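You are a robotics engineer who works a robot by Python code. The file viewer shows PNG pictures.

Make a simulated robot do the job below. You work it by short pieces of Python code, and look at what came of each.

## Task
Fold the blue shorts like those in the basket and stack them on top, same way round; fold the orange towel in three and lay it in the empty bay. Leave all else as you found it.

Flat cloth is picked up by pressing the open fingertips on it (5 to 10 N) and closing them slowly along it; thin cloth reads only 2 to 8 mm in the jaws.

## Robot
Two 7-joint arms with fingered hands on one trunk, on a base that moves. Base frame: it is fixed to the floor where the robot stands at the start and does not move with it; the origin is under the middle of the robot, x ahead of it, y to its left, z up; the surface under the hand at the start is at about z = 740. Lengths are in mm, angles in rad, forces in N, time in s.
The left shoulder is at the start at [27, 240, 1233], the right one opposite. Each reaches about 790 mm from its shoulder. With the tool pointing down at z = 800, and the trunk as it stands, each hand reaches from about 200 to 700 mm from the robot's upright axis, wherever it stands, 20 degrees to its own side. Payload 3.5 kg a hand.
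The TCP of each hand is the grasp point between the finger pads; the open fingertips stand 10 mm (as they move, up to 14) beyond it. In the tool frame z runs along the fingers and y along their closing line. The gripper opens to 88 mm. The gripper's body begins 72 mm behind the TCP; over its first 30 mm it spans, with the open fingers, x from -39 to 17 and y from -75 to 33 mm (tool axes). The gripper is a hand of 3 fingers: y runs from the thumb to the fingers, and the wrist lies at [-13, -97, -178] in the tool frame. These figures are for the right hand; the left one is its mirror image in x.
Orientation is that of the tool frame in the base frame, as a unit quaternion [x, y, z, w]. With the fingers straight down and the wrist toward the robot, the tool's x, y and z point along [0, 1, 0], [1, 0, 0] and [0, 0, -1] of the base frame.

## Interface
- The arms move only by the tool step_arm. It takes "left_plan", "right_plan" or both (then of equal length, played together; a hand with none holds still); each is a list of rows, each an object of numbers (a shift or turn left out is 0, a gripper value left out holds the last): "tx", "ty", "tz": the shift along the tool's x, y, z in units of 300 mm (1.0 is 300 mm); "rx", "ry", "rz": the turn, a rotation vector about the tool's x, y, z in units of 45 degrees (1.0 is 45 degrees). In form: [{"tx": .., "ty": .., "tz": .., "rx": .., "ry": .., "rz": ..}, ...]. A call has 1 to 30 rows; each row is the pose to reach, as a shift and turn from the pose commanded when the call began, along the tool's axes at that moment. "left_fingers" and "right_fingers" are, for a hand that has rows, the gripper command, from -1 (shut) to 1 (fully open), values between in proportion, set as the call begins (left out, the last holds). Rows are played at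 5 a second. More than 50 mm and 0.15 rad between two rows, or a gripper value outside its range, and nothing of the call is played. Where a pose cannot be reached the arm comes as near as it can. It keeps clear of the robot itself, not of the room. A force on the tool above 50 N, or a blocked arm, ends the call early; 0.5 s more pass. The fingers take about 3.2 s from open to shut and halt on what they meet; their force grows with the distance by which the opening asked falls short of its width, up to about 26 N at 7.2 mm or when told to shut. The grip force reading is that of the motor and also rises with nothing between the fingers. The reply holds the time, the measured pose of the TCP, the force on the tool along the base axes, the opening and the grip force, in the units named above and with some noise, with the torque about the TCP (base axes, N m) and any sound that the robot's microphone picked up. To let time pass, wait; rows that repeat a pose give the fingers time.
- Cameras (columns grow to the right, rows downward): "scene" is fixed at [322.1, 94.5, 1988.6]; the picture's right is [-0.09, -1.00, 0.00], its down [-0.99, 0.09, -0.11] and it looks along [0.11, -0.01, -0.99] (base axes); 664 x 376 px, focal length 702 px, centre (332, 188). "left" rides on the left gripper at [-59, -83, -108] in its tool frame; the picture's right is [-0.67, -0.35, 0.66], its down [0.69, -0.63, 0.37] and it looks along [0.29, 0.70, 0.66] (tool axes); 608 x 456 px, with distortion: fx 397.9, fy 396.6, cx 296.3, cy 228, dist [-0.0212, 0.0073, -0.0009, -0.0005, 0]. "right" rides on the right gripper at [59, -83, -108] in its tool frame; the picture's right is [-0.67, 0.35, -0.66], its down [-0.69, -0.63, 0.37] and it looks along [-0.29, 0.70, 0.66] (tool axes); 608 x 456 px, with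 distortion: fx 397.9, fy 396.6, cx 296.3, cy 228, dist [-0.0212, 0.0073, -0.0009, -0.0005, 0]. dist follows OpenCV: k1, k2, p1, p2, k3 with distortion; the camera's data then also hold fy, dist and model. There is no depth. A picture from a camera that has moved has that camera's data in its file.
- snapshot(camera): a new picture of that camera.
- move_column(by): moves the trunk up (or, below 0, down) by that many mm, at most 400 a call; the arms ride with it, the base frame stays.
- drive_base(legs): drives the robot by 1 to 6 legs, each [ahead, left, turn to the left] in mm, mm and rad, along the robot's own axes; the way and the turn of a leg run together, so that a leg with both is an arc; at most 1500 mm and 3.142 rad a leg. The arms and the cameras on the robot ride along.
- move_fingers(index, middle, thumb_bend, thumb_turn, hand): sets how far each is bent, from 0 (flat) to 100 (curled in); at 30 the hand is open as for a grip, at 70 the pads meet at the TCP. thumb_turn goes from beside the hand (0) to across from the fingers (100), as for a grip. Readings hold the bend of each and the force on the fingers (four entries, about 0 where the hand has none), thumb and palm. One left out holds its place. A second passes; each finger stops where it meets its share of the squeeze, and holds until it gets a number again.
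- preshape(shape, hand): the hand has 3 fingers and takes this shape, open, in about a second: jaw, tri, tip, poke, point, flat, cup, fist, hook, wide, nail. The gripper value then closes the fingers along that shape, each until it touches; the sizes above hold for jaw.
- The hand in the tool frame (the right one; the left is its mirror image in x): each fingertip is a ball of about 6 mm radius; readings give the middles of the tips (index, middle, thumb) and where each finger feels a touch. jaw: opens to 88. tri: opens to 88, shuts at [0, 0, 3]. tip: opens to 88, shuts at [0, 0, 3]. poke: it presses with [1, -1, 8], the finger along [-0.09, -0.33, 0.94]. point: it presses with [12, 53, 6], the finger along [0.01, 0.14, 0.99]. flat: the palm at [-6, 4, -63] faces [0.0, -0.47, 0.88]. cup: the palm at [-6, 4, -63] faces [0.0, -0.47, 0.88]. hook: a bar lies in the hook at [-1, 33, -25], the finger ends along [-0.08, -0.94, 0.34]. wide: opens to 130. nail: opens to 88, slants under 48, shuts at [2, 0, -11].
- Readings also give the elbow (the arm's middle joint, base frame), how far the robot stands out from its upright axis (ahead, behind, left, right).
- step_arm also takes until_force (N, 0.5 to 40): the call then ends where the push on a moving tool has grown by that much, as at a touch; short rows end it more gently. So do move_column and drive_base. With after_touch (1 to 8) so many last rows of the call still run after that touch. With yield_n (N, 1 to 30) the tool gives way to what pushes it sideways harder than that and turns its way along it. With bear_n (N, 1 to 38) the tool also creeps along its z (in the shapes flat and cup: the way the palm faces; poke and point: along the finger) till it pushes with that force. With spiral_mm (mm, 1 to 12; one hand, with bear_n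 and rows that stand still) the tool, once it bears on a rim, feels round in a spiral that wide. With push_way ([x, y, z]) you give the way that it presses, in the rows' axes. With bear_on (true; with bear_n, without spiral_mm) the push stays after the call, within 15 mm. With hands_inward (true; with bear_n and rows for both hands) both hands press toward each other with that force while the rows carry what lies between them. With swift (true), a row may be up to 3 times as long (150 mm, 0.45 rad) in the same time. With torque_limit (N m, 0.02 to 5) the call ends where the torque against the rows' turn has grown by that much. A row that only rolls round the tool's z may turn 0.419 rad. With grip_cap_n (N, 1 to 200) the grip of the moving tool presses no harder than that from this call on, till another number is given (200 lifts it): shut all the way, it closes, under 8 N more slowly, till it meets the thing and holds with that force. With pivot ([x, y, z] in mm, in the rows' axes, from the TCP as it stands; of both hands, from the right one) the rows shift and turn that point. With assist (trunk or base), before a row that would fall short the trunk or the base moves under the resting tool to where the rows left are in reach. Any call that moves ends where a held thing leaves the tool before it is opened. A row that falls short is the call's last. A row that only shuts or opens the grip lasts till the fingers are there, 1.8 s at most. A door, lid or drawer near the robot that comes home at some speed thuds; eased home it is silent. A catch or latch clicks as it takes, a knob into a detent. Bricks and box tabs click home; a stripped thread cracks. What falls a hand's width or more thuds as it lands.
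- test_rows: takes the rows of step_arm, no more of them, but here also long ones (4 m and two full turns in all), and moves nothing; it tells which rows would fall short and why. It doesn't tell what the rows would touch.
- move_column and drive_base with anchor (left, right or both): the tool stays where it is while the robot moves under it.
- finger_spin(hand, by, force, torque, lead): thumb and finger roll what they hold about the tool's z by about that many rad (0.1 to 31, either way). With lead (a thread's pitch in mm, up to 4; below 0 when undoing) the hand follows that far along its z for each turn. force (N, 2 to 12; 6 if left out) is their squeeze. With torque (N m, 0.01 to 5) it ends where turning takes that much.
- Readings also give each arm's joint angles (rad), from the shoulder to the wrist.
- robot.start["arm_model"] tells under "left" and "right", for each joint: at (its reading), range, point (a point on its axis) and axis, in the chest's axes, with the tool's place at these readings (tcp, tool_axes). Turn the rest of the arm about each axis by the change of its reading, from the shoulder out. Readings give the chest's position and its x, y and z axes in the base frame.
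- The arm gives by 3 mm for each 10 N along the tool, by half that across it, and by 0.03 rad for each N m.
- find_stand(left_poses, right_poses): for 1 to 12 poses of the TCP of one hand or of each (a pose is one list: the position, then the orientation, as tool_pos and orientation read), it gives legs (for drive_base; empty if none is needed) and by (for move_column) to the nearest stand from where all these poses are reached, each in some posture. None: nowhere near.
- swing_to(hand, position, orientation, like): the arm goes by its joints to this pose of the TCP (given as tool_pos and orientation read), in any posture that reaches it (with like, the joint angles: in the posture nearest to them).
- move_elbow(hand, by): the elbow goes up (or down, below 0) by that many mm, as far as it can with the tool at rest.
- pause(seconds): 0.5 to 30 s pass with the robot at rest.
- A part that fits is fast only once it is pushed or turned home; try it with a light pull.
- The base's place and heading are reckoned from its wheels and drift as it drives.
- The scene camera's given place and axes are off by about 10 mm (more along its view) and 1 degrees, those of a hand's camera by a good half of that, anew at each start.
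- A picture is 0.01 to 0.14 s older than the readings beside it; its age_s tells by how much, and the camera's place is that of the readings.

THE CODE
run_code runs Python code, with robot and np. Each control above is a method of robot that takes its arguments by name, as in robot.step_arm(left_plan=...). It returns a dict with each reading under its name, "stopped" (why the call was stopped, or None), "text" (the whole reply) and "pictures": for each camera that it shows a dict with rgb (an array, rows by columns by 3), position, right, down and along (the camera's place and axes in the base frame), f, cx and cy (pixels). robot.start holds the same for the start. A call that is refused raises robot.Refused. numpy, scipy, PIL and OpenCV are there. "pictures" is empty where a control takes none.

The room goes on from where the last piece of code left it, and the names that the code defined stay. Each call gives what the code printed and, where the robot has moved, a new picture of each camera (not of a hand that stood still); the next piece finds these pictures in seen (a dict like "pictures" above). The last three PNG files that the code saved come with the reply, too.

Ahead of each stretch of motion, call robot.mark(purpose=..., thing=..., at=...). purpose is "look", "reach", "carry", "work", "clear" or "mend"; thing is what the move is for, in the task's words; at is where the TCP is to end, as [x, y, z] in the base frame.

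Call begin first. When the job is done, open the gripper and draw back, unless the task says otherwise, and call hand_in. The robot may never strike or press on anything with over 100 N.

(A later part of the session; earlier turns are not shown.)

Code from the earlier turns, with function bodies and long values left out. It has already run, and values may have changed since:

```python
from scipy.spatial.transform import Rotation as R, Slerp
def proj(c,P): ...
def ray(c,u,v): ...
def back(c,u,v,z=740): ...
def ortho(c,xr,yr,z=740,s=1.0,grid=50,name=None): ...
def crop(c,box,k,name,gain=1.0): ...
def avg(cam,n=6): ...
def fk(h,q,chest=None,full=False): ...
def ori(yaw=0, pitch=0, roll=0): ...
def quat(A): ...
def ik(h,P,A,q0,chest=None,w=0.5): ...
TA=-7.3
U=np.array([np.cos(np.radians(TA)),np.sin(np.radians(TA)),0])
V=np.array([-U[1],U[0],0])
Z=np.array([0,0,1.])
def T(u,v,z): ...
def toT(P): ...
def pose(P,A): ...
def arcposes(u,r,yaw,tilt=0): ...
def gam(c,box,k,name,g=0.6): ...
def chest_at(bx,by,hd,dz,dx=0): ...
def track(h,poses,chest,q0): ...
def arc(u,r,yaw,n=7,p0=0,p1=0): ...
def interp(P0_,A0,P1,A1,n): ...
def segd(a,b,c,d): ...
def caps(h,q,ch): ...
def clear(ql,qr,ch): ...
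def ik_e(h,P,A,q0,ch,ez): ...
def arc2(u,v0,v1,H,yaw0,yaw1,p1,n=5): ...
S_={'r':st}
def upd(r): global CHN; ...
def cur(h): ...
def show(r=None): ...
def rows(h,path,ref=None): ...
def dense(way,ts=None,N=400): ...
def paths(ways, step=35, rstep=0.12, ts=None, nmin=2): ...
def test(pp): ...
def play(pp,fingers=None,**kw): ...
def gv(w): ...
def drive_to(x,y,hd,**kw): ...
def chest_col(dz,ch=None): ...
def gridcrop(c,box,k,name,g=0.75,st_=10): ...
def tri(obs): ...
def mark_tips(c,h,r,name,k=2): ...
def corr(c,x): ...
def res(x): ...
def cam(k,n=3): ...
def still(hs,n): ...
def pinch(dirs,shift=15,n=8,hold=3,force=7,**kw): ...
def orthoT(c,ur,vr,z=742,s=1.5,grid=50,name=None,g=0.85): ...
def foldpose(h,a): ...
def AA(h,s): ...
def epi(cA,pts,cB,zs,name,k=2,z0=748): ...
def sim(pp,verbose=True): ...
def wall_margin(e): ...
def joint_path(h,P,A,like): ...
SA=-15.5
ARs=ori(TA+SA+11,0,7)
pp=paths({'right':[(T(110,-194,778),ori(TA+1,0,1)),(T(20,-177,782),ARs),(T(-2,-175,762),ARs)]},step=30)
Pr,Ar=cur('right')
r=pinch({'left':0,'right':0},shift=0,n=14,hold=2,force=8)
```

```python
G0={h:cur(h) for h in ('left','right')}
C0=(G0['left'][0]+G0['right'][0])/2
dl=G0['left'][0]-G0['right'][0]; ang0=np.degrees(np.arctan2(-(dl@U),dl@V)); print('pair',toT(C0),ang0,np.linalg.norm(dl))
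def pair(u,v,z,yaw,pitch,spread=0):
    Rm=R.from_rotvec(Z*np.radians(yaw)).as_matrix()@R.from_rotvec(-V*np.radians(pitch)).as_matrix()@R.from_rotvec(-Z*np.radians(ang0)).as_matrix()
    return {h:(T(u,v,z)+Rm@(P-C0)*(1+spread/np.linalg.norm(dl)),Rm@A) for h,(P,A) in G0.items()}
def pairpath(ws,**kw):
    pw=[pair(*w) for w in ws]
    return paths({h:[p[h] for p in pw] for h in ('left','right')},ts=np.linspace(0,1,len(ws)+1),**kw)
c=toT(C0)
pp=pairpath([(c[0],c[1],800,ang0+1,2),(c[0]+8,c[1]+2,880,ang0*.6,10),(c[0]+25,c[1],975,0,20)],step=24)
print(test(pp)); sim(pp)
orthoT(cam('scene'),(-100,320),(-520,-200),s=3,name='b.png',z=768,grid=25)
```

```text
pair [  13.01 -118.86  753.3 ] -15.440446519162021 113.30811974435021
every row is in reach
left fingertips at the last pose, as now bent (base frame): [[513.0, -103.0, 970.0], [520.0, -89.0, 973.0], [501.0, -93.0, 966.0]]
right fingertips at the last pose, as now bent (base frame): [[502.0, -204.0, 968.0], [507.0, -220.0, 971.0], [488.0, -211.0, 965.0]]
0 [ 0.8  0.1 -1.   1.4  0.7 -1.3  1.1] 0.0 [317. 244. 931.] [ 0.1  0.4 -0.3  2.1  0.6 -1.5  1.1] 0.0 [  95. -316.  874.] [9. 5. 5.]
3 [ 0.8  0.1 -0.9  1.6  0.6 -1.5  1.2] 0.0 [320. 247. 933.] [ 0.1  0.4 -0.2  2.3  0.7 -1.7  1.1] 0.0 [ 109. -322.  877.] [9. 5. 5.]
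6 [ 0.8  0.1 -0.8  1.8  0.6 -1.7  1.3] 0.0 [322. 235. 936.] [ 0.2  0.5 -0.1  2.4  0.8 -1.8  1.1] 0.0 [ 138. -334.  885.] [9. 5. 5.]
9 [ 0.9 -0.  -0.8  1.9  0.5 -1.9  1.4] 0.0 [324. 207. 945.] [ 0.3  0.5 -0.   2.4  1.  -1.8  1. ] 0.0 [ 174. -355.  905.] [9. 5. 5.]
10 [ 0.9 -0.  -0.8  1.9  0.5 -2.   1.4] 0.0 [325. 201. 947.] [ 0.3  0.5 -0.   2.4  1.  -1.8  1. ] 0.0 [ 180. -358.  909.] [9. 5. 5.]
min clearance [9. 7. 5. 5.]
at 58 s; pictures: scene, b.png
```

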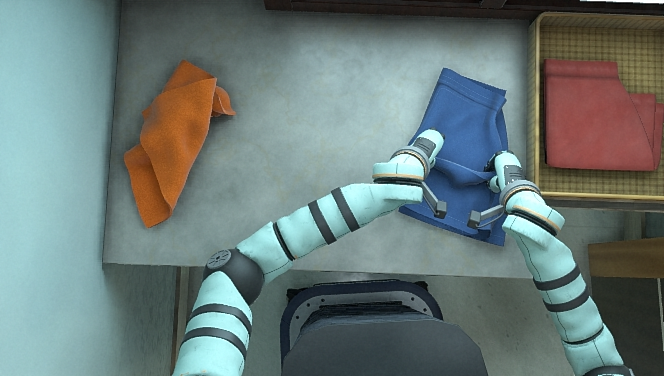

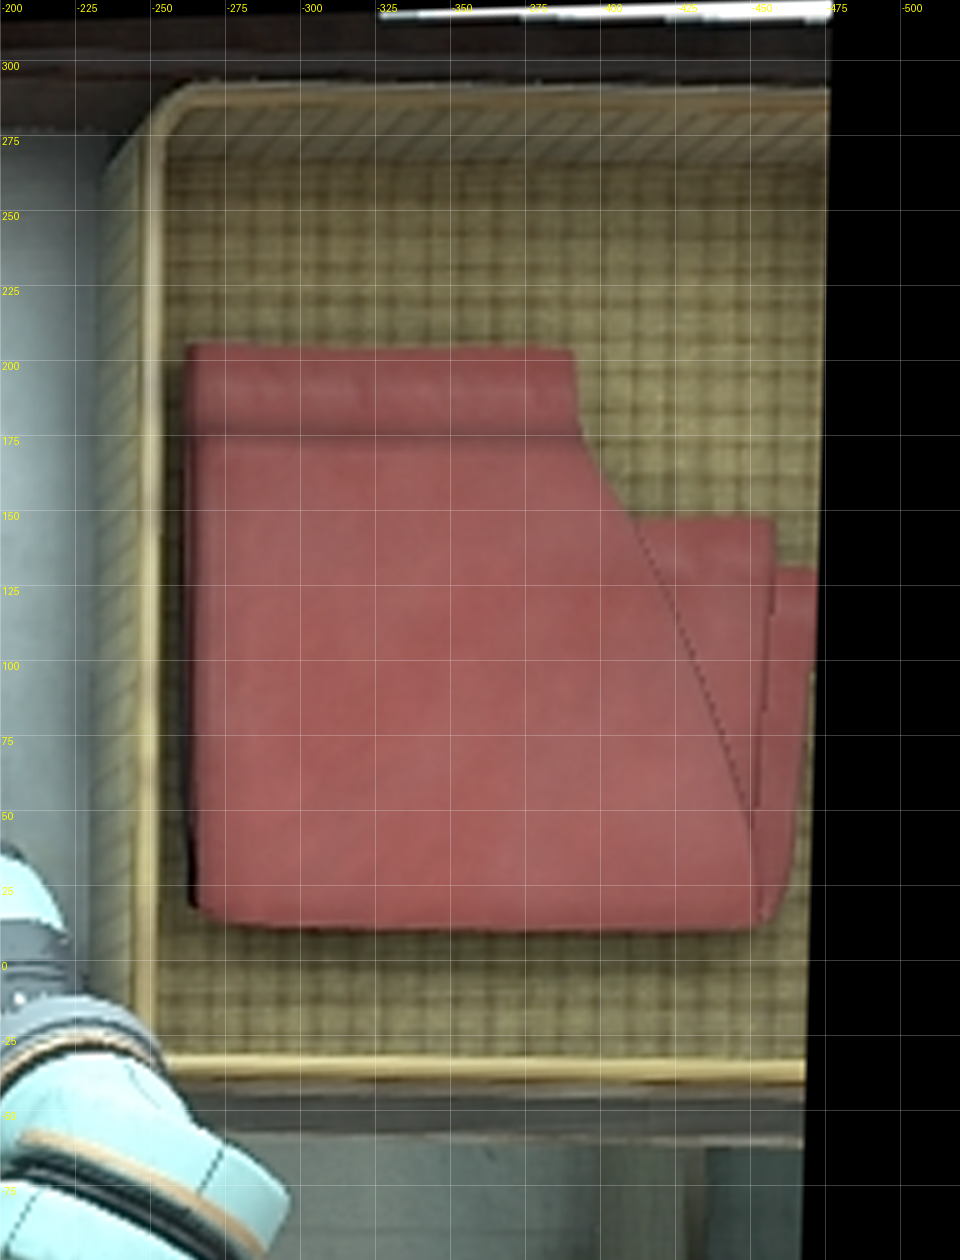

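```python
def chest_moved(x,y,hd):
    bx,by,bh=S_['r']['robot x, y, heading']; Rz=R.from_euler('z',np.radians(hd)-bh).as_matrix()
    return (np.array([x,y,0])+Rz@(CHN[0]-[bx,by,0]),Rz@CHN[1]),(lambda P,A:(np.array([x,y,0])+Rz@(P-[bx,by,0]),Rz@A))
lay=[(222,-357,975,0,20),(220,-357,935,0,20),(165,-357,872,0,22),(100,-357,815,0,25),(45,-357,788,0,25)]
for stand in [(15,-105,-18),(20,-80,-20),(10,-120,-22)]:
    ch,mv=chest_moved(*stand); print(stand)
    ql=np.array([0.9,0,-.8,1.9,.5,-1.9,1.4]);qr=np.array([.5,.4,-.1,2.1,.9,-1.7,1.])
    for w in lay:
        p=pair(*w); ql,el=ik('left',*p['left'],ql,ch); qr,er=ik('right',*p['right'],qr,ch)
        print('  ',np.round(ql,1),round(el,1),fk('left',ql,ch,True)[2][3].round(),np.round(qr,1),round(er,1),fk('right',qr,ch,True)[2][3].round())
    # pose before the drive that rides to the start of the lay-down
    bx,by,bh=S_['r']['robot x, y, heading']; Rz=R.from_euler('z',bh-np.radians(stand[2])).as_matrix()
    print('  before drive',toT(np.array([bx,by,0])+Rz@(T(*lay[0][:3])-[stand[0],stand[1],0])).round(),np.degrees(bh)-stand[2])
```

```text
(15, -105, -18)
   [ 1.3  0.1 -0.7  1.   0.5 -1.3  1.3] 0.0 [ 398.  -38. 1059.] [ 1.1  0.4 -0.1  1.1  1.  -1.2  0.2] 0.0 [ 231. -482. 1017.]
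   [ 1.3  0.1 -0.7  1.   0.4 -1.2  1.3] 0.0 [ 392.  -37. 1044.] [ 1.   0.4 -0.2  1.1  0.9 -1.1  0.2] 0.0 [ 223. -478. 1001.]
   [ 1.1  0.1 -0.8  1.2  0.2 -1.3  1.5] 0.0 [367. -13. 987.] [ 0.7  0.4 -0.2  1.4  0.9 -1.   0.2] 0.0 [ 161. -480.  940.]
   [ 0.9  0.1 -0.9  1.3  0.  -1.4  1.7] 0.0 [331.   7. 940.] [ 0.5  0.4 -0.2  1.6  0.8 -0.9  0.1] 0.0 [  86. -472.  896.]
   [ 0.7  0.1 -1.   1.4 -0.1 -1.5  1.7] 0.0 [300.  18. 914.] [ 0.3  0.4 -0.2  1.7  0.8 -0.8  0.1] 0.0 [  30. -465.  880.]
  before drive [276. -19. 975.] 15.880056158015954
(20, -80, -20)
   [ 1.3  0.1 -0.7  0.9  0.5 -1.3  1.4] 0.0 [ 403.  -35. 1066.] [ 1.1  0.4 -0.1  1.   1.  -1.2  0.1] 0.0 [ 231. -462. 1026.]
   [ 1.3  0.1 -0.7  0.9  0.4 -1.2  1.4] 0.0 [ 397.  -33. 1051.] [ 1.   0.3 -0.1  1.   1.  -1.1  0.1] 0.0 [ 223. -457. 1010.]
   [ 1.1  0.1 -0.8  1.1  0.2 -1.3  1.5] 0.0 [375. -10. 993.] [ 0.8  0.3 -0.1  1.3  0.9 -1.   0.1] 0.0 [ 162. -458.  946.]
   [ 0.9  0.  -0.9  1.2  0.  -1.4  1.7] 0.0 [340.   9. 947.] [ 0.5  0.3 -0.1  1.5  0.9 -0.9 -0. ] 0.0 [  88. -450.  900.]
   [ 0.8  0.  -1.   1.3 -0.1 -1.5  1.8] 0.0 [310.  19. 920.] [ 0.3  0.4 -0.2  1.7  0.9 -0.8 -0.1] 0.0 [  32. -443.  882.]
  before drive [283. -19. 975.] 17.880056158015954
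(10, -120, -22)
   [ 1.2  0.2 -0.6  1.2  0.5 -1.4  1.3] 0.0 [ 410.  -38. 1038.] [ 1.2  0.3 -0.2  1.   0.9 -1.1  0.2] 0.0 [ 226. -482. 1033.]
   [ 1.2  0.2 -0.7  1.1  0.4 -1.3  1.4] 0.0 [ 403.  -34. 1023.] [ 1.1  0.3 -0.2  1.   0.9 -1.   0.1] 0.0 [ 219. -478. 1018.]
   [ 1.   0.2 -0.7  1.3  0.2 -1.4  1.5] 0.0 [374. -12. 971.] [ 0.8  0.3 -0.2  1.3  0.8 -1.   0.1] 0.0 [ 159. -481.  950.]
   [ 0.8  0.2 -0.9  1.4  0.  -1.4  1.6] 0.0 [336.   8. 928.] [ 0.5  0.3 -0.3  1.5  0.8 -0.8  0.1] 0.0 [  86. -475.  901.]
   [ 0.7  0.2 -0.9  1.5 -0.1 -1.5  1.7] 0.0 [304.  19. 904.] [ 0.4  0.3 -0.3  1.6  0.7 -0.8  0.1] 0.0 [  30. -469.  880.]
  before drive [274.  47. 975.] 19.880056158015954
at 58 s; pictures: none, as the robot has not moved
```

```python
pp=pairpath([(c[0]+2,c[1],815,ang0+1,3),(c[0]+40,c[1]+12,905,ang0*.6,11),(185,-60,985,2,20)],step=26)
print(test(pp))
robot.mark(purpose='carry',thing='blue shorts',at=pair(45,-357,788,0,25)['right'][0].tolist())
r=play(pp); show()
orthoT(cam('scene'),(-200,320),(-420,150),s=2,name='a.png',z=900)
```

```text
every row is in reach
left fingertips at the last pose, as now bent (base frame): [[665.0, -63.0, 981.0], [671.0, -49.0, 983.0], [653.0, -53.0, 976.0]]
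right fingertips at the last pose, as now bent (base frame): [[657.0, -165.0, 978.0], [662.0, -180.0, 981.0], [643.0, -172.0, 975.0]]
t 61.8 stopped None base [52.1, 36.0, -0.037] chest [62.3, 33.9, 1160.2] trunk [-237.0, 218.0]
  left [664.4, -57.4, 982.4] T [184.  -4. 982.] F [0.0, -2.6, -0.6] w 0.4 gf 25.6 ff [0.0, 0.0, 0.0, 0.0, 0.0, 0.0] elb [397.0, 248.0, 1031.0] q [1.187, 0.234, -0.757, 1.454, 0.66, -1.496, 1.321]
  right [654.1, -171.5, 981.1] T [ 188. -118.  981.] F [0.8, -0.5, -0.2] w 2.7 gf 26.9 ff [0.0, 0.1, 0.1, 0.0, 0.0, 0.1] elb [294.0, -309.0, 950.0] q [0.73, 0.44, -0.143, 1.834, 0.833, -1.593, 0.815]
at 62 s; pictures: scene, right, left, a.png
```

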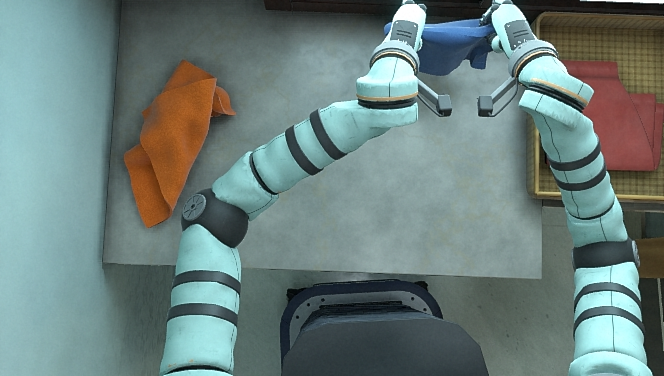

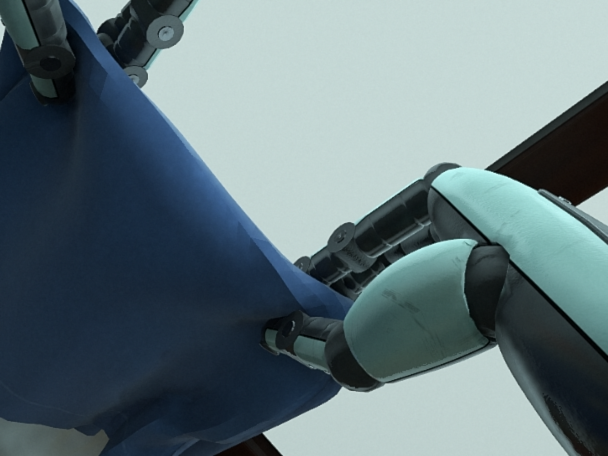

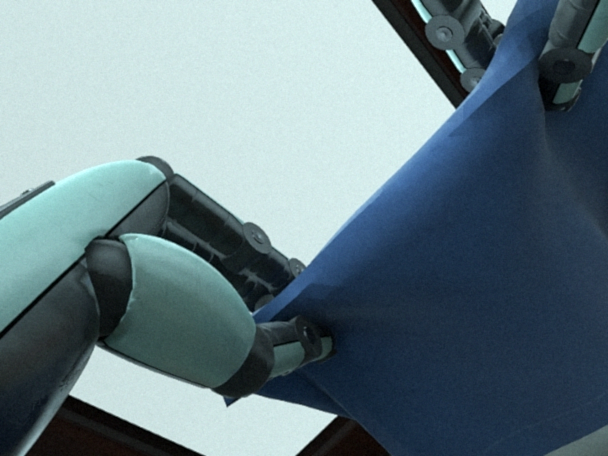

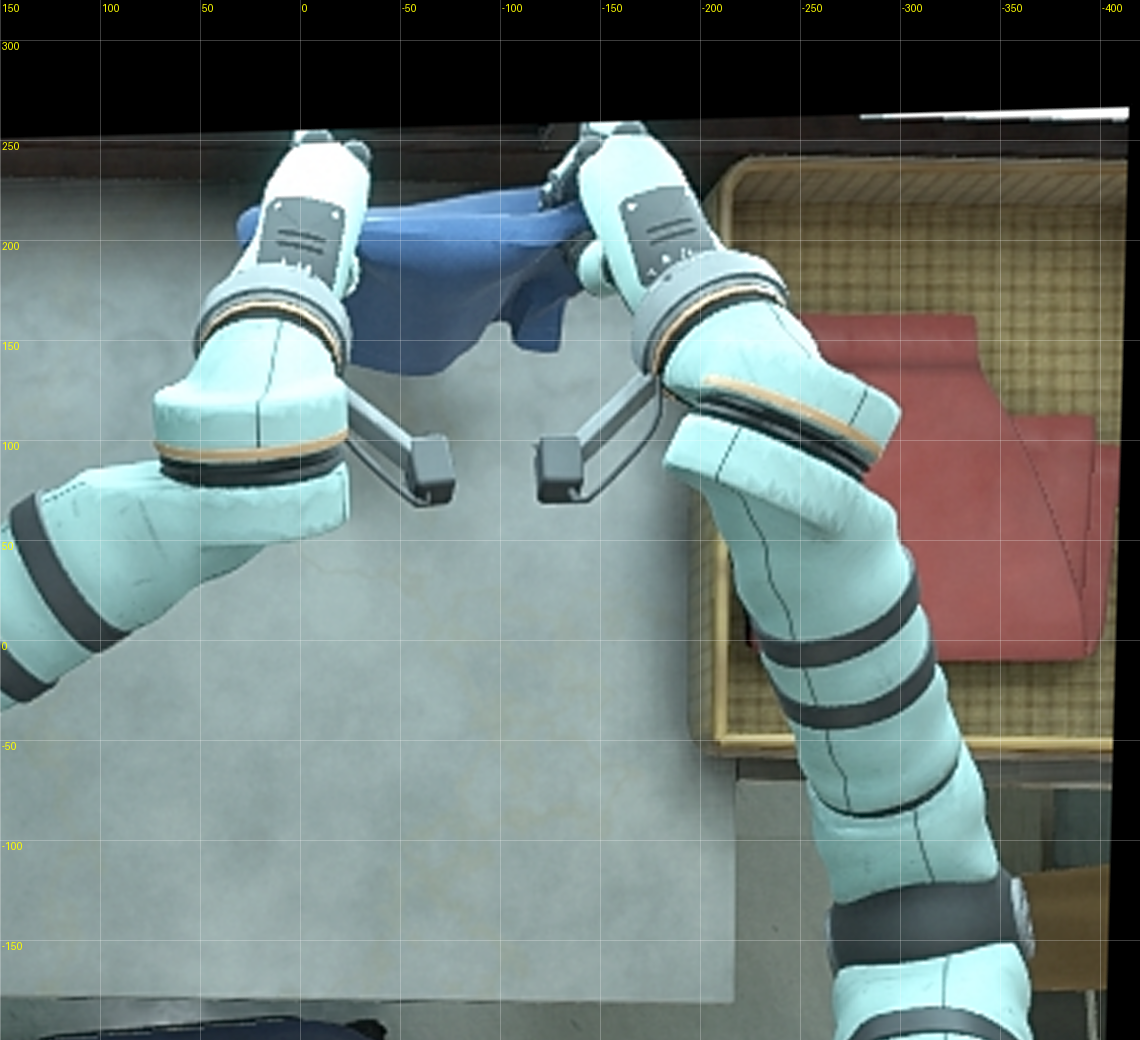

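```python
r=drive_to(18,-95,-19); show(); print(r['stands out'])
orthoT(cam('scene'),(-200,320),(-520,50),s=2,name='a.png',z=900)
```

```text
t 65.5 stopped None base [16.1, -97.0, -0.331] chest [26.5, -99.6, 1160.2] trunk [-237.0, 218.0]
  left [577.2, -360.2, 982.3] T [ 136. -315.  982.] F [-0.4, -2.8, -1.3] w 0.6 gf 25.9 ff [0.0, 0.0, 0.0, 0.0, 0.0, 0.1] elb [408.0, 9.0, 1031.0] q [1.189, 0.234, -0.757, 1.452, 0.66, -1.494, 1.319]
  right [534.0, -466.4, 980.8] T [ 106. -426.  981.] F [1.0, 0.3, -0.2] w 2.7 gf 25.2 ff [0.1, 0.0, 0.0, 0.1, 0.0, 0.0] elb [150.0, -495.0, 950.0] q [0.73, 0.44, -0.143, 1.834, 0.833, -1.593, 0.815]
[650.0, 250.0, 310.0, 400.0]
at 66 s; pictures: scene, right, left, a.png
```

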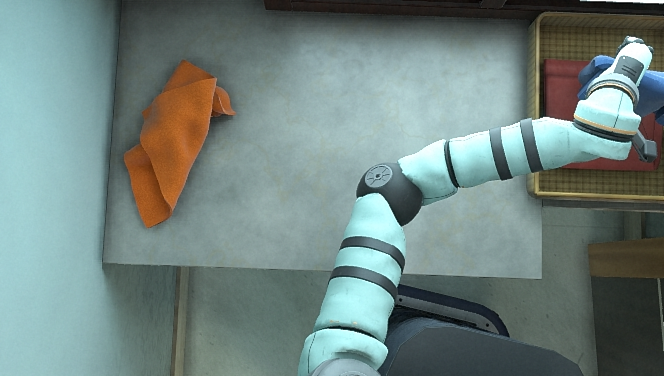

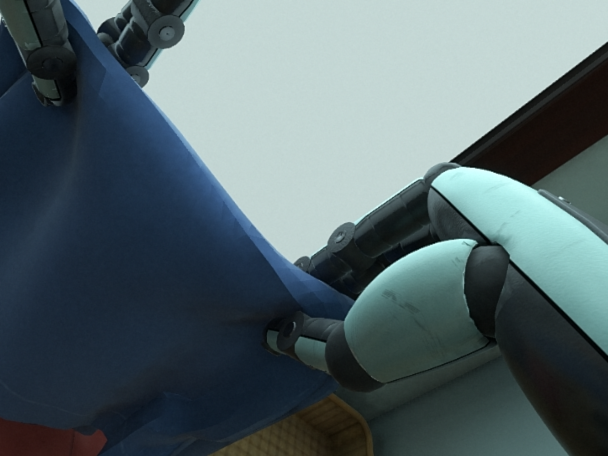

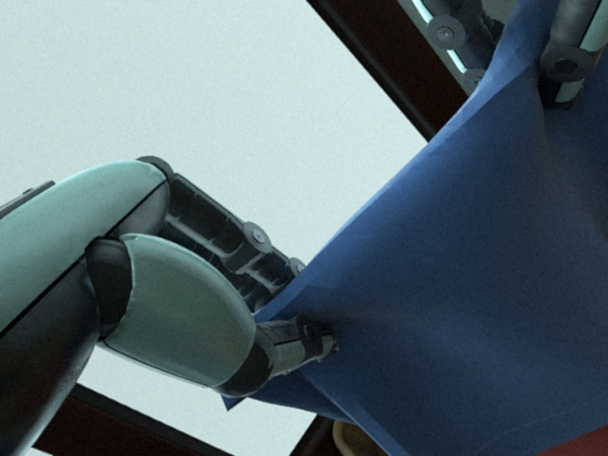

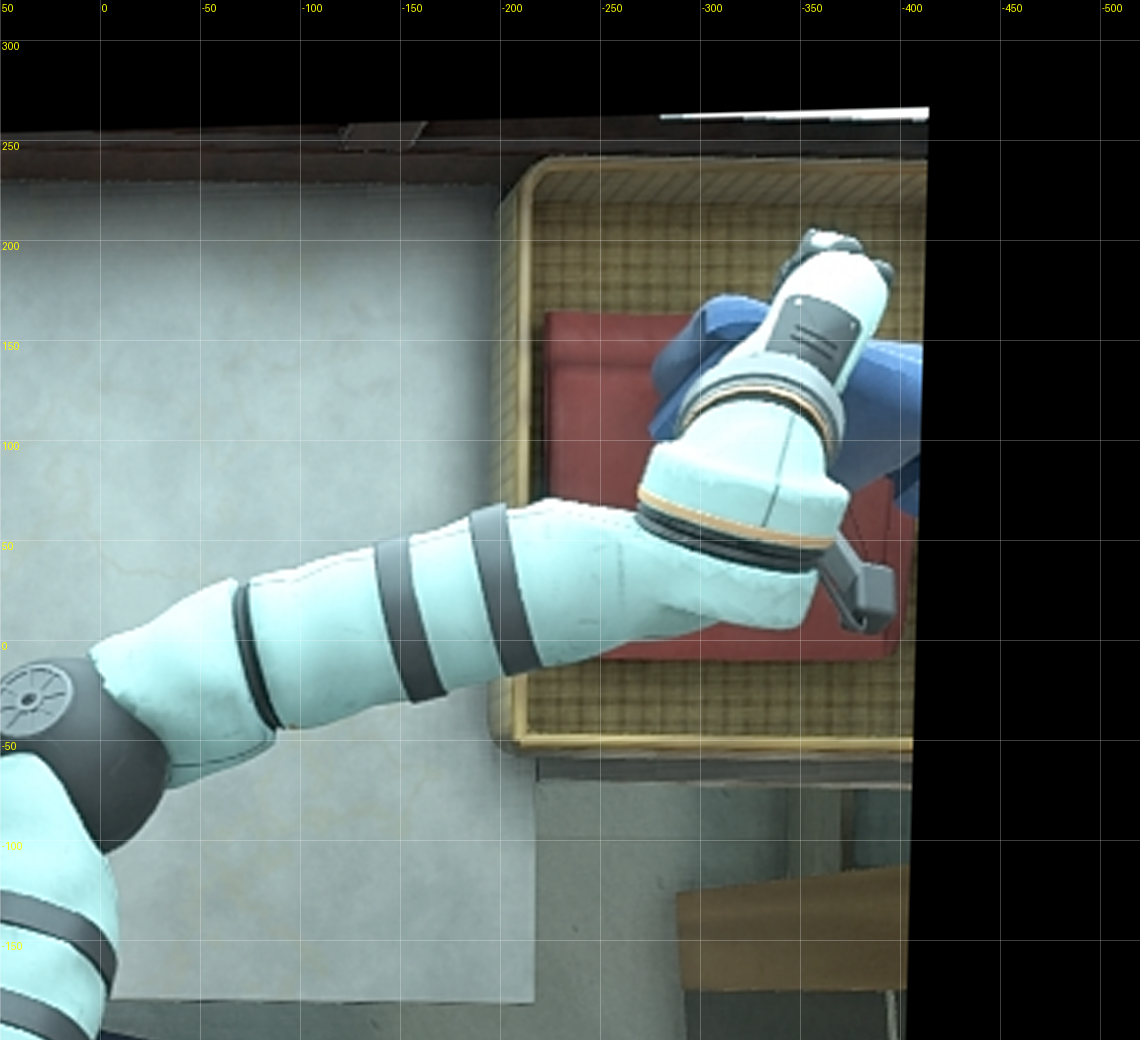

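```python
VC=-358
pp=pairpath([(178,-362,972,-6,30),(208,VC,945,0,38),(200,VC,905,0,42),(176,VC,876,0,42)],step=24)
print(test(pp)); sim(pp)
```

```text
every row is in reach
left fingertips at the last pose, as now bent (base frame): [[621.0, -359.0, 875.0], [626.0, -344.0, 878.0], [611.0, -348.0, 866.0]]
right fingertips at the last pose, as now bent (base frame): [[609.0, -458.0, 875.0], [612.0, -474.0, 880.0], [597.0, -465.0, 867.0]]
0 [ 1.2  0.2 -0.8  1.4  0.6 -1.5  1.3] 0.0 [ 410.    8. 1031.] [ 0.7  0.4 -0.2  1.8  0.8 -1.5  0.8] 0.0 [ 154. -497.  951.] [9. 5. 5.]
3 [ 1.2  0.2 -0.8  1.3  0.3 -1.3  1.5] 0.0 [ 406.    1. 1028.] [ 0.8  0.4 -0.2  1.5  0.8 -1.   0.4] 0.0 [ 170. -498.  964.] [9. 5. 5.]
6 [ 1.1  0.2 -1.   1.1 -0.1 -1.2  1.7] 0.0 [ 390.   -9. 1009.] [ 0.8  0.5 -0.3  1.3  0.8 -0.5  0. ] 0.0 [ 162. -497.  958.] [9. 5. 5.]
9 [ 1.1  0.1 -1.   1.1 -0.2 -1.3  1.8] 0.0 [372.  -4. 982.] [ 0.6  0.5 -0.3  1.4  0.8 -0.4 -0. ] 0.0 [ 130. -493.  933.] [9. 5. 5.]
min clearance [9. 4. 5. 5.]
at 67 s; pictures: scene
```

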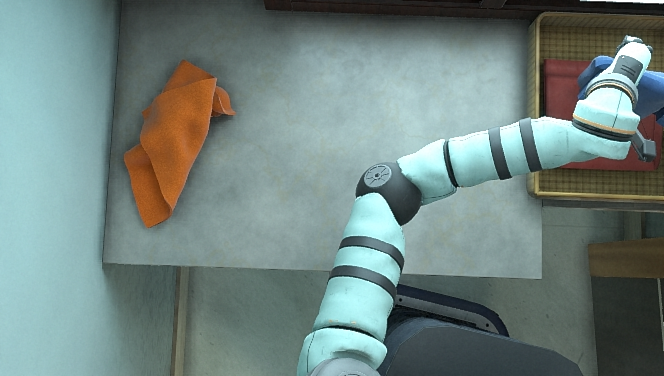

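```python
r=upd(robot.move_elbow(hand='right',by=-32)); show()
pp=pairpath([(178,-362,972,-6,30),(208,VC,945,0,38),(200,VC,905,0,41),(176,VC,876,0,41)],step=24)
r=play(pp); show()
orthoT(cam('scene'),(-100,320),(-520,-150),s=3,name='a.png',z=775)
```

```text
t 67.5 stopped None base [16.2, -96.8, -0.331] chest [27.0, -99.4, 1159.7] trunk [-237.0, 218.0]
  left [577.5, -360.2, 982.3] T [ 136. -315.  982.] F [-0.5, -1.5, -0.9] w 0.6 gf 26.3 ff [0.0, 0.0, 0.0, 0.0, 0.1, 0.0] elb [409.0, 9.0, 1031.0] q [1.19, 0.232, -0.756, 1.452, 0.66, -1.496, 1.321]
  right [534.2, -466.2, 980.6] T [ 106. -426.  981.] F [3.7, -0.2, -3.5] w 2.0 gf 26.1 ff [0.1, 0.0, 0.0, 0.0, 0.0, 0.0] elb [160.0, -457.0, 933.0] q [0.719, 0.288, -0.019, 1.834, 0.78, -1.662, 0.689]
t 70.0 stopped None base [16.2, -96.8, -0.331] chest [26.4, -99.3, 1160.1] trunk [-237.0, 218.0]
  left [618.6, -351.6, 875.8] T [ 175. -301.  876.] F [1.1, -2.0, 0.8] w 0.6 gf 26.2 ff [0.0, 0.0, 0.1, 0.0, 0.1, 0.0] elb [369.0, -2.0, 981.0] q [1.04, 0.117, -0.993, 1.136, -0.164, -1.264, 1.801]
  right [604.4, -464.6, 876.1] T [ 176. -415.  876.] F [1.6, -1.8, -0.1] w 0.8 gf 26.2 ff [0.0, 0.0, 0.0, 0.0, 0.0, 0.0] elb [131.0, -468.0, 921.0] q [0.625, 0.353, -0.192, 1.368, 0.853, -0.522, -0.183]
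at 70 s; pictures: scene, right, left, a.png
```

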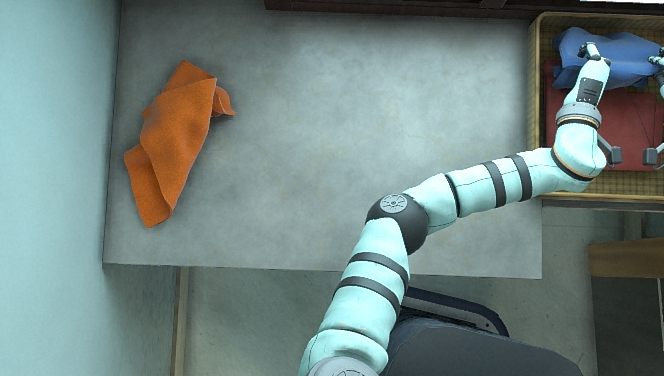

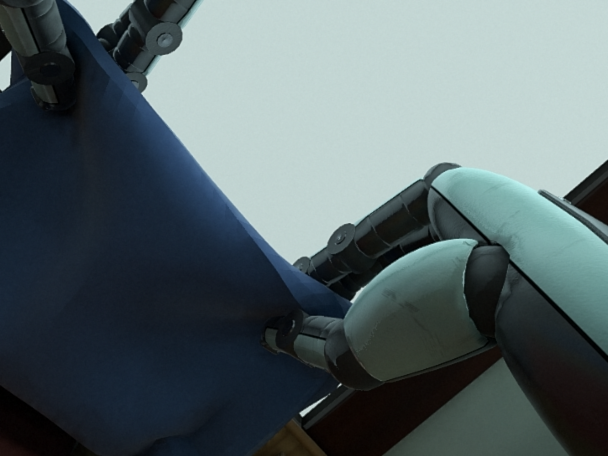

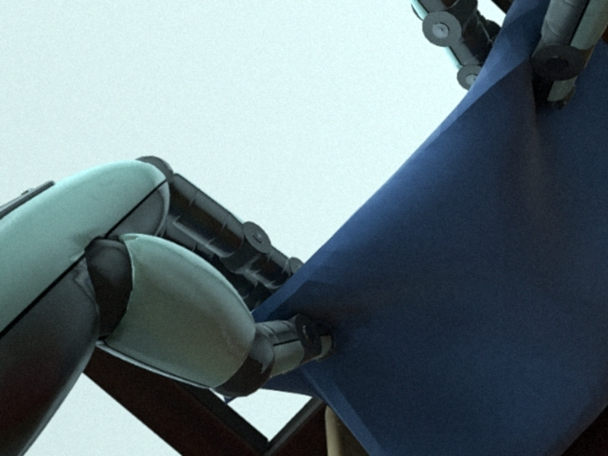

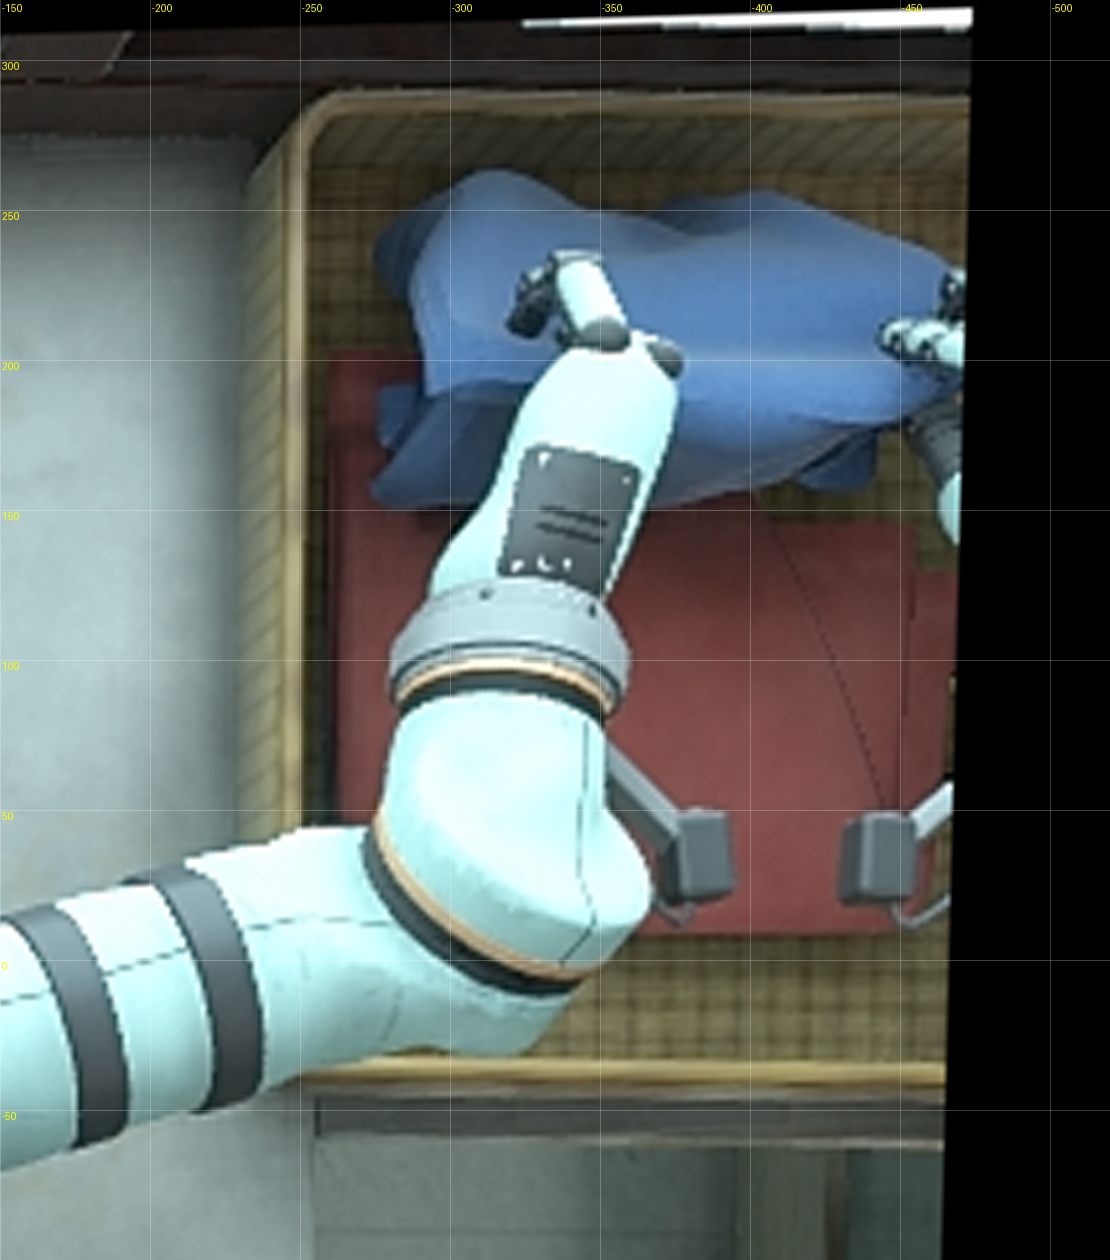

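```python
pp=pairpath([(130,VC+1,870,0,40),(88,VC+2,850,0,36),(62,VC+2,822,0,31)],step=14)
print(test(pp))
r=play(pp); show()
orthoT(cam('scene'),(-100,320),(-520,-150),s=3,name='a.png',z=778)
```

```text
every row is in reach
left fingertips at the last pose, as now bent (base frame): [[509.0, -342.0, 821.0], [514.0, -327.0, 823.0], [497.0, -332.0, 814.0]]
right fingertips at the last pose, as now bent (base frame): [[496.0, -442.0, 820.0], [499.0, -456.0, 823.0], [482.0, -447.0, 814.0]]
t 72.7 stopped None base [16.2, -96.8, -0.331] chest [25.5, -99.0, 1160.7] trunk [-237.0, 218.0]
  left [506.1, -335.0, 821.6] T [  62. -299.  822.] F [2.7, -2.2, 0.8] w 0.6 gf 26.4 ff [0.0, 0.0, 0.0, 0.0, 0.0, 0.1] elb [319.0, 22.0, 925.0] q [0.787, 0.075, -1.011, 1.426, -0.101, -1.508, 1.778]
  right [491.7, -447.3, 821.8] T [  62. -412.  822.] F [1.3, -1.9, -0.3] w 0.8 gf 26.0 ff [0.0, 0.0, 0.1, 0.0, 0.0, 0.0] elb [36.0, -454.0, 881.0] q [0.302, 0.353, -0.148, 1.733, 0.803, -0.78, -0.021]
at 73 s; pictures: scene, right, left, a.png
```

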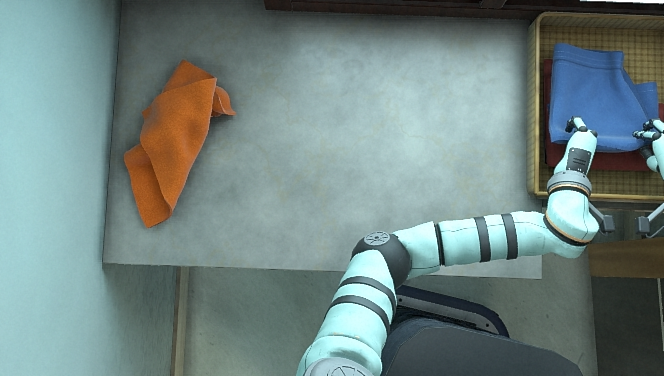

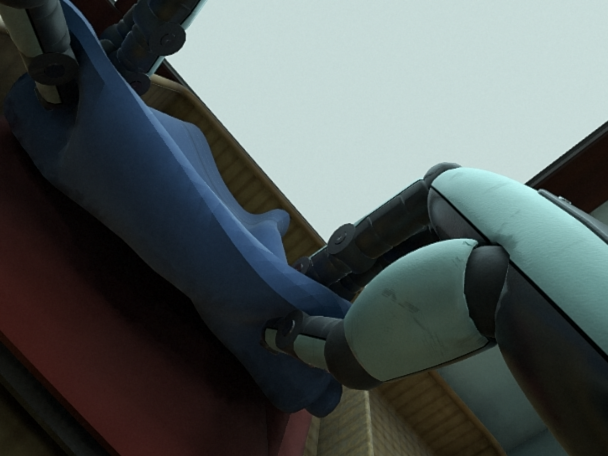

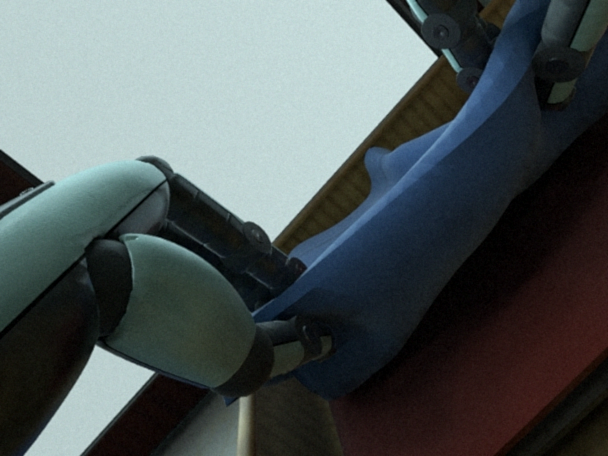

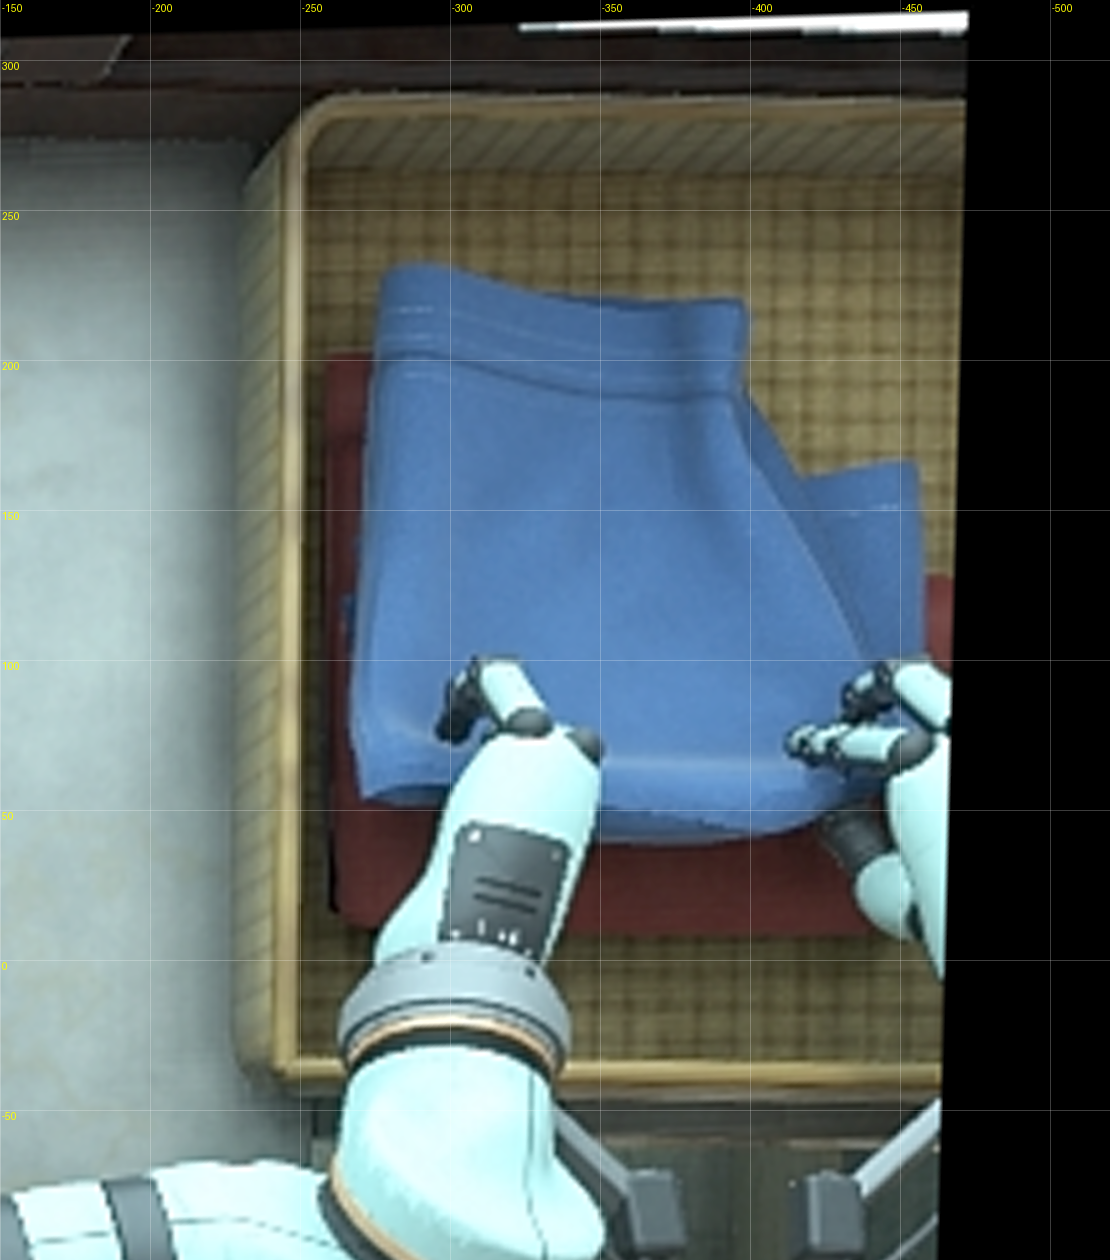

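```python
pp=pairpath([(45,VC+6,810,0,27),(35,VC+7,794,0,22)],step=10)
print(test(pp))
r=play(pp); show()
orthoT(cam('scene'),(-100,320),(-520,-150),s=3,name='a.png',z=778)
```

```text
every row is in reach
left fingertips at the last pose, as now bent (base frame): [[482.0, -334.0, 793.0], [488.0, -319.0, 794.0], [469.0, -324.0, 788.0]]
right fingertips at the last pose, as now bent (base frame): [[469.0, -434.0, 792.0], [473.0, -449.0, 794.0], [455.0, -439.0, 788.0]]
t 76.6 stopped None base [16.2, -96.8, -0.331] chest [24.2, -98.3, 1160.8] trunk [-237.0, 218.0]
  left [479.3, -327.0, 796.8] T [  34. -295.  797.] F [3.0, -1.4, 6.6] w 0.0 gf 26.3 ff [0.0, 0.0, 0.0, 0.0, 0.1, 0.0] elb [303.0, 27.0, 913.0] q [0.719, 0.058, -0.965, 1.466, 0.014, -1.532, 1.717]
  right [465.5, -439.3, 796.5] T [  35. -408.  796.] F [3.9, -1.5, 4.7] w 0.0 gf 25.5 ff [0.0, 0.0, 0.0, 0.0, 0.0, 0.0] elb [29.0, -450.0, 879.0] q [0.276, 0.346, -0.155, 1.765, 0.803, -0.96, 0.105]
at 77 s; pictures: scene, right, left, a.png
```

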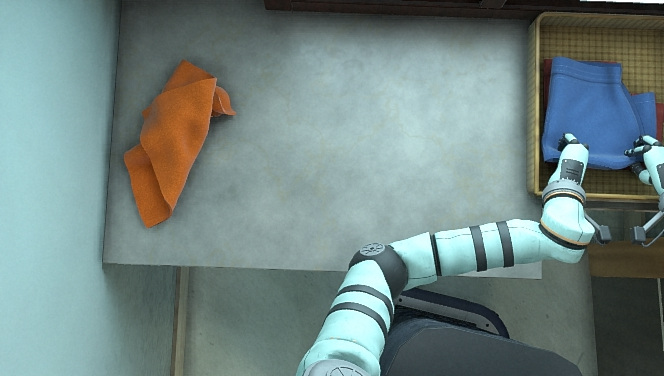

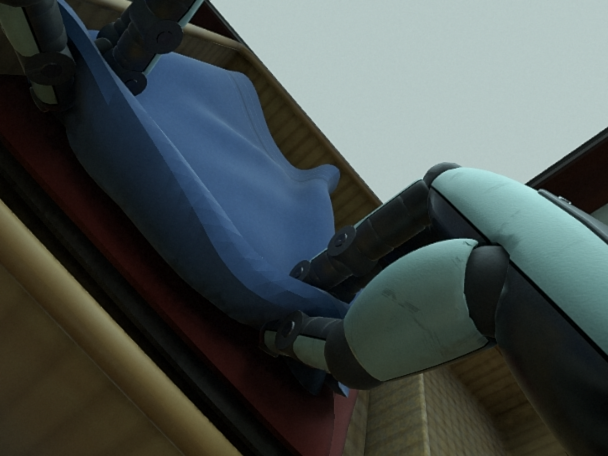

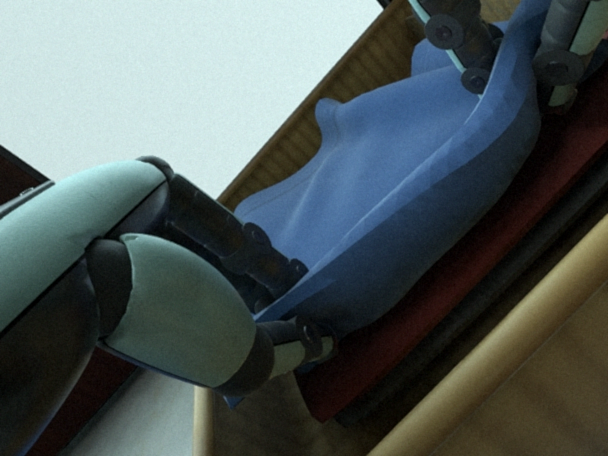

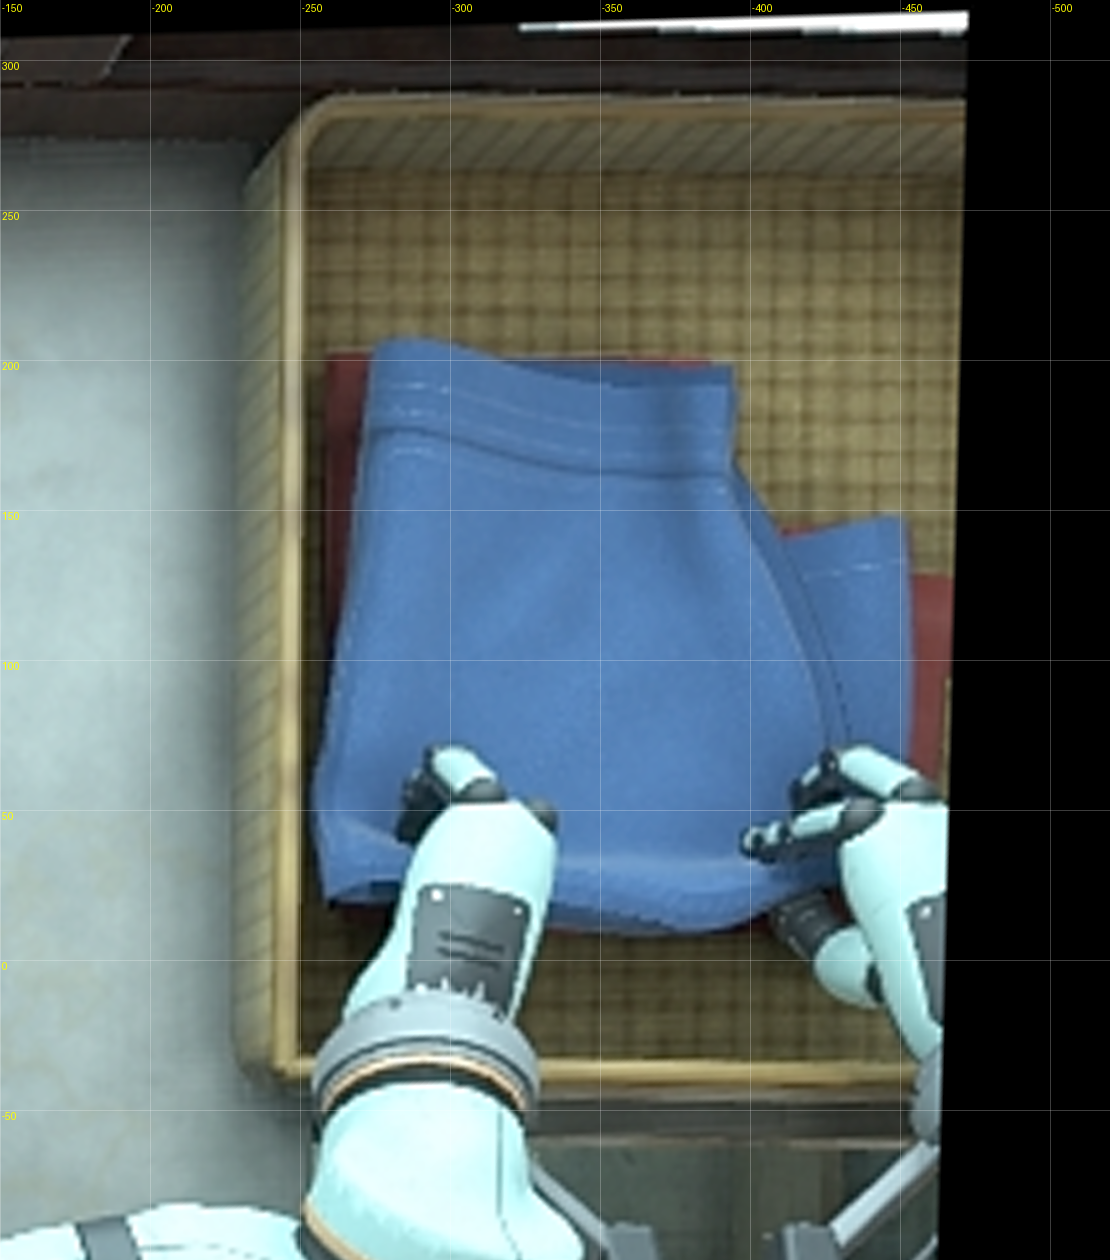

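```python
ws=[(35,801,21),(35,803,19),(34,804,16),(33,805,13),(31,806,10),(28,808,8),(24,812,6),(20,819,5),(17,829,5),(16,842,5),(16,855,5),(16,862,5)]
pw=[pair(u,VC+7,z,0,p) for u,z,p in ws]; pp={h:[p[h] for p in pw] for h in ('left','right')}
print(test(pp))
robot.mark(purpose='clear',thing='blue shorts',at=pp['right'][-1][0].tolist())
r=play(pp,fingers={'left':gv(50),'right':gv(50)}); show()
orthoT(cam('scene'),(-100,320),(-520,-150),s=3,name='a.png',z=785)
```

```text
every row is in reach
left fingertips at the last pose, as now bent (base frame): [[462.0, -331.0, 858.0], [469.0, -317.0, 858.0], [450.0, -321.0, 857.0]]
right fingertips at the last pose, as now bent (base frame): [[450.0, -431.0, 857.0], [453.0, -446.0, 857.0], [435.0, -437.0, 856.0]]
t 81.5 stopped None base [16.2, -96.8, -0.331] chest [25.7, -99.2, 1160.5] trunk [-237.0, 218.0]
  left [462.6, -324.3, 860.2] T [  17. -294.  860.] F [-0.8, -0.9, -0.3] w 49.4 gf 0.1 ff [0.0, 0.0, 0.0, 0.1, 0.0, 0.1] elb [316.0, 4.0, 930.0] q [0.803, 0.005, -0.749, 1.614, 0.525, -1.922, 1.646]
  right [447.1, -437.9, 859.6] T [  16. -409.  860.] F [0.6, -1.2, -1.2] w 50.3 gf 0.0 ff [0.0, 0.1, 0.0, 0.1, 0.0, 0.1] elb [77.1, -486.0, 907.0] q [0.464, 0.436, -0.136, 1.885, 1.098, -1.639, 0.569]
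at 81 s; pictures: scene, right, left, a.png
```

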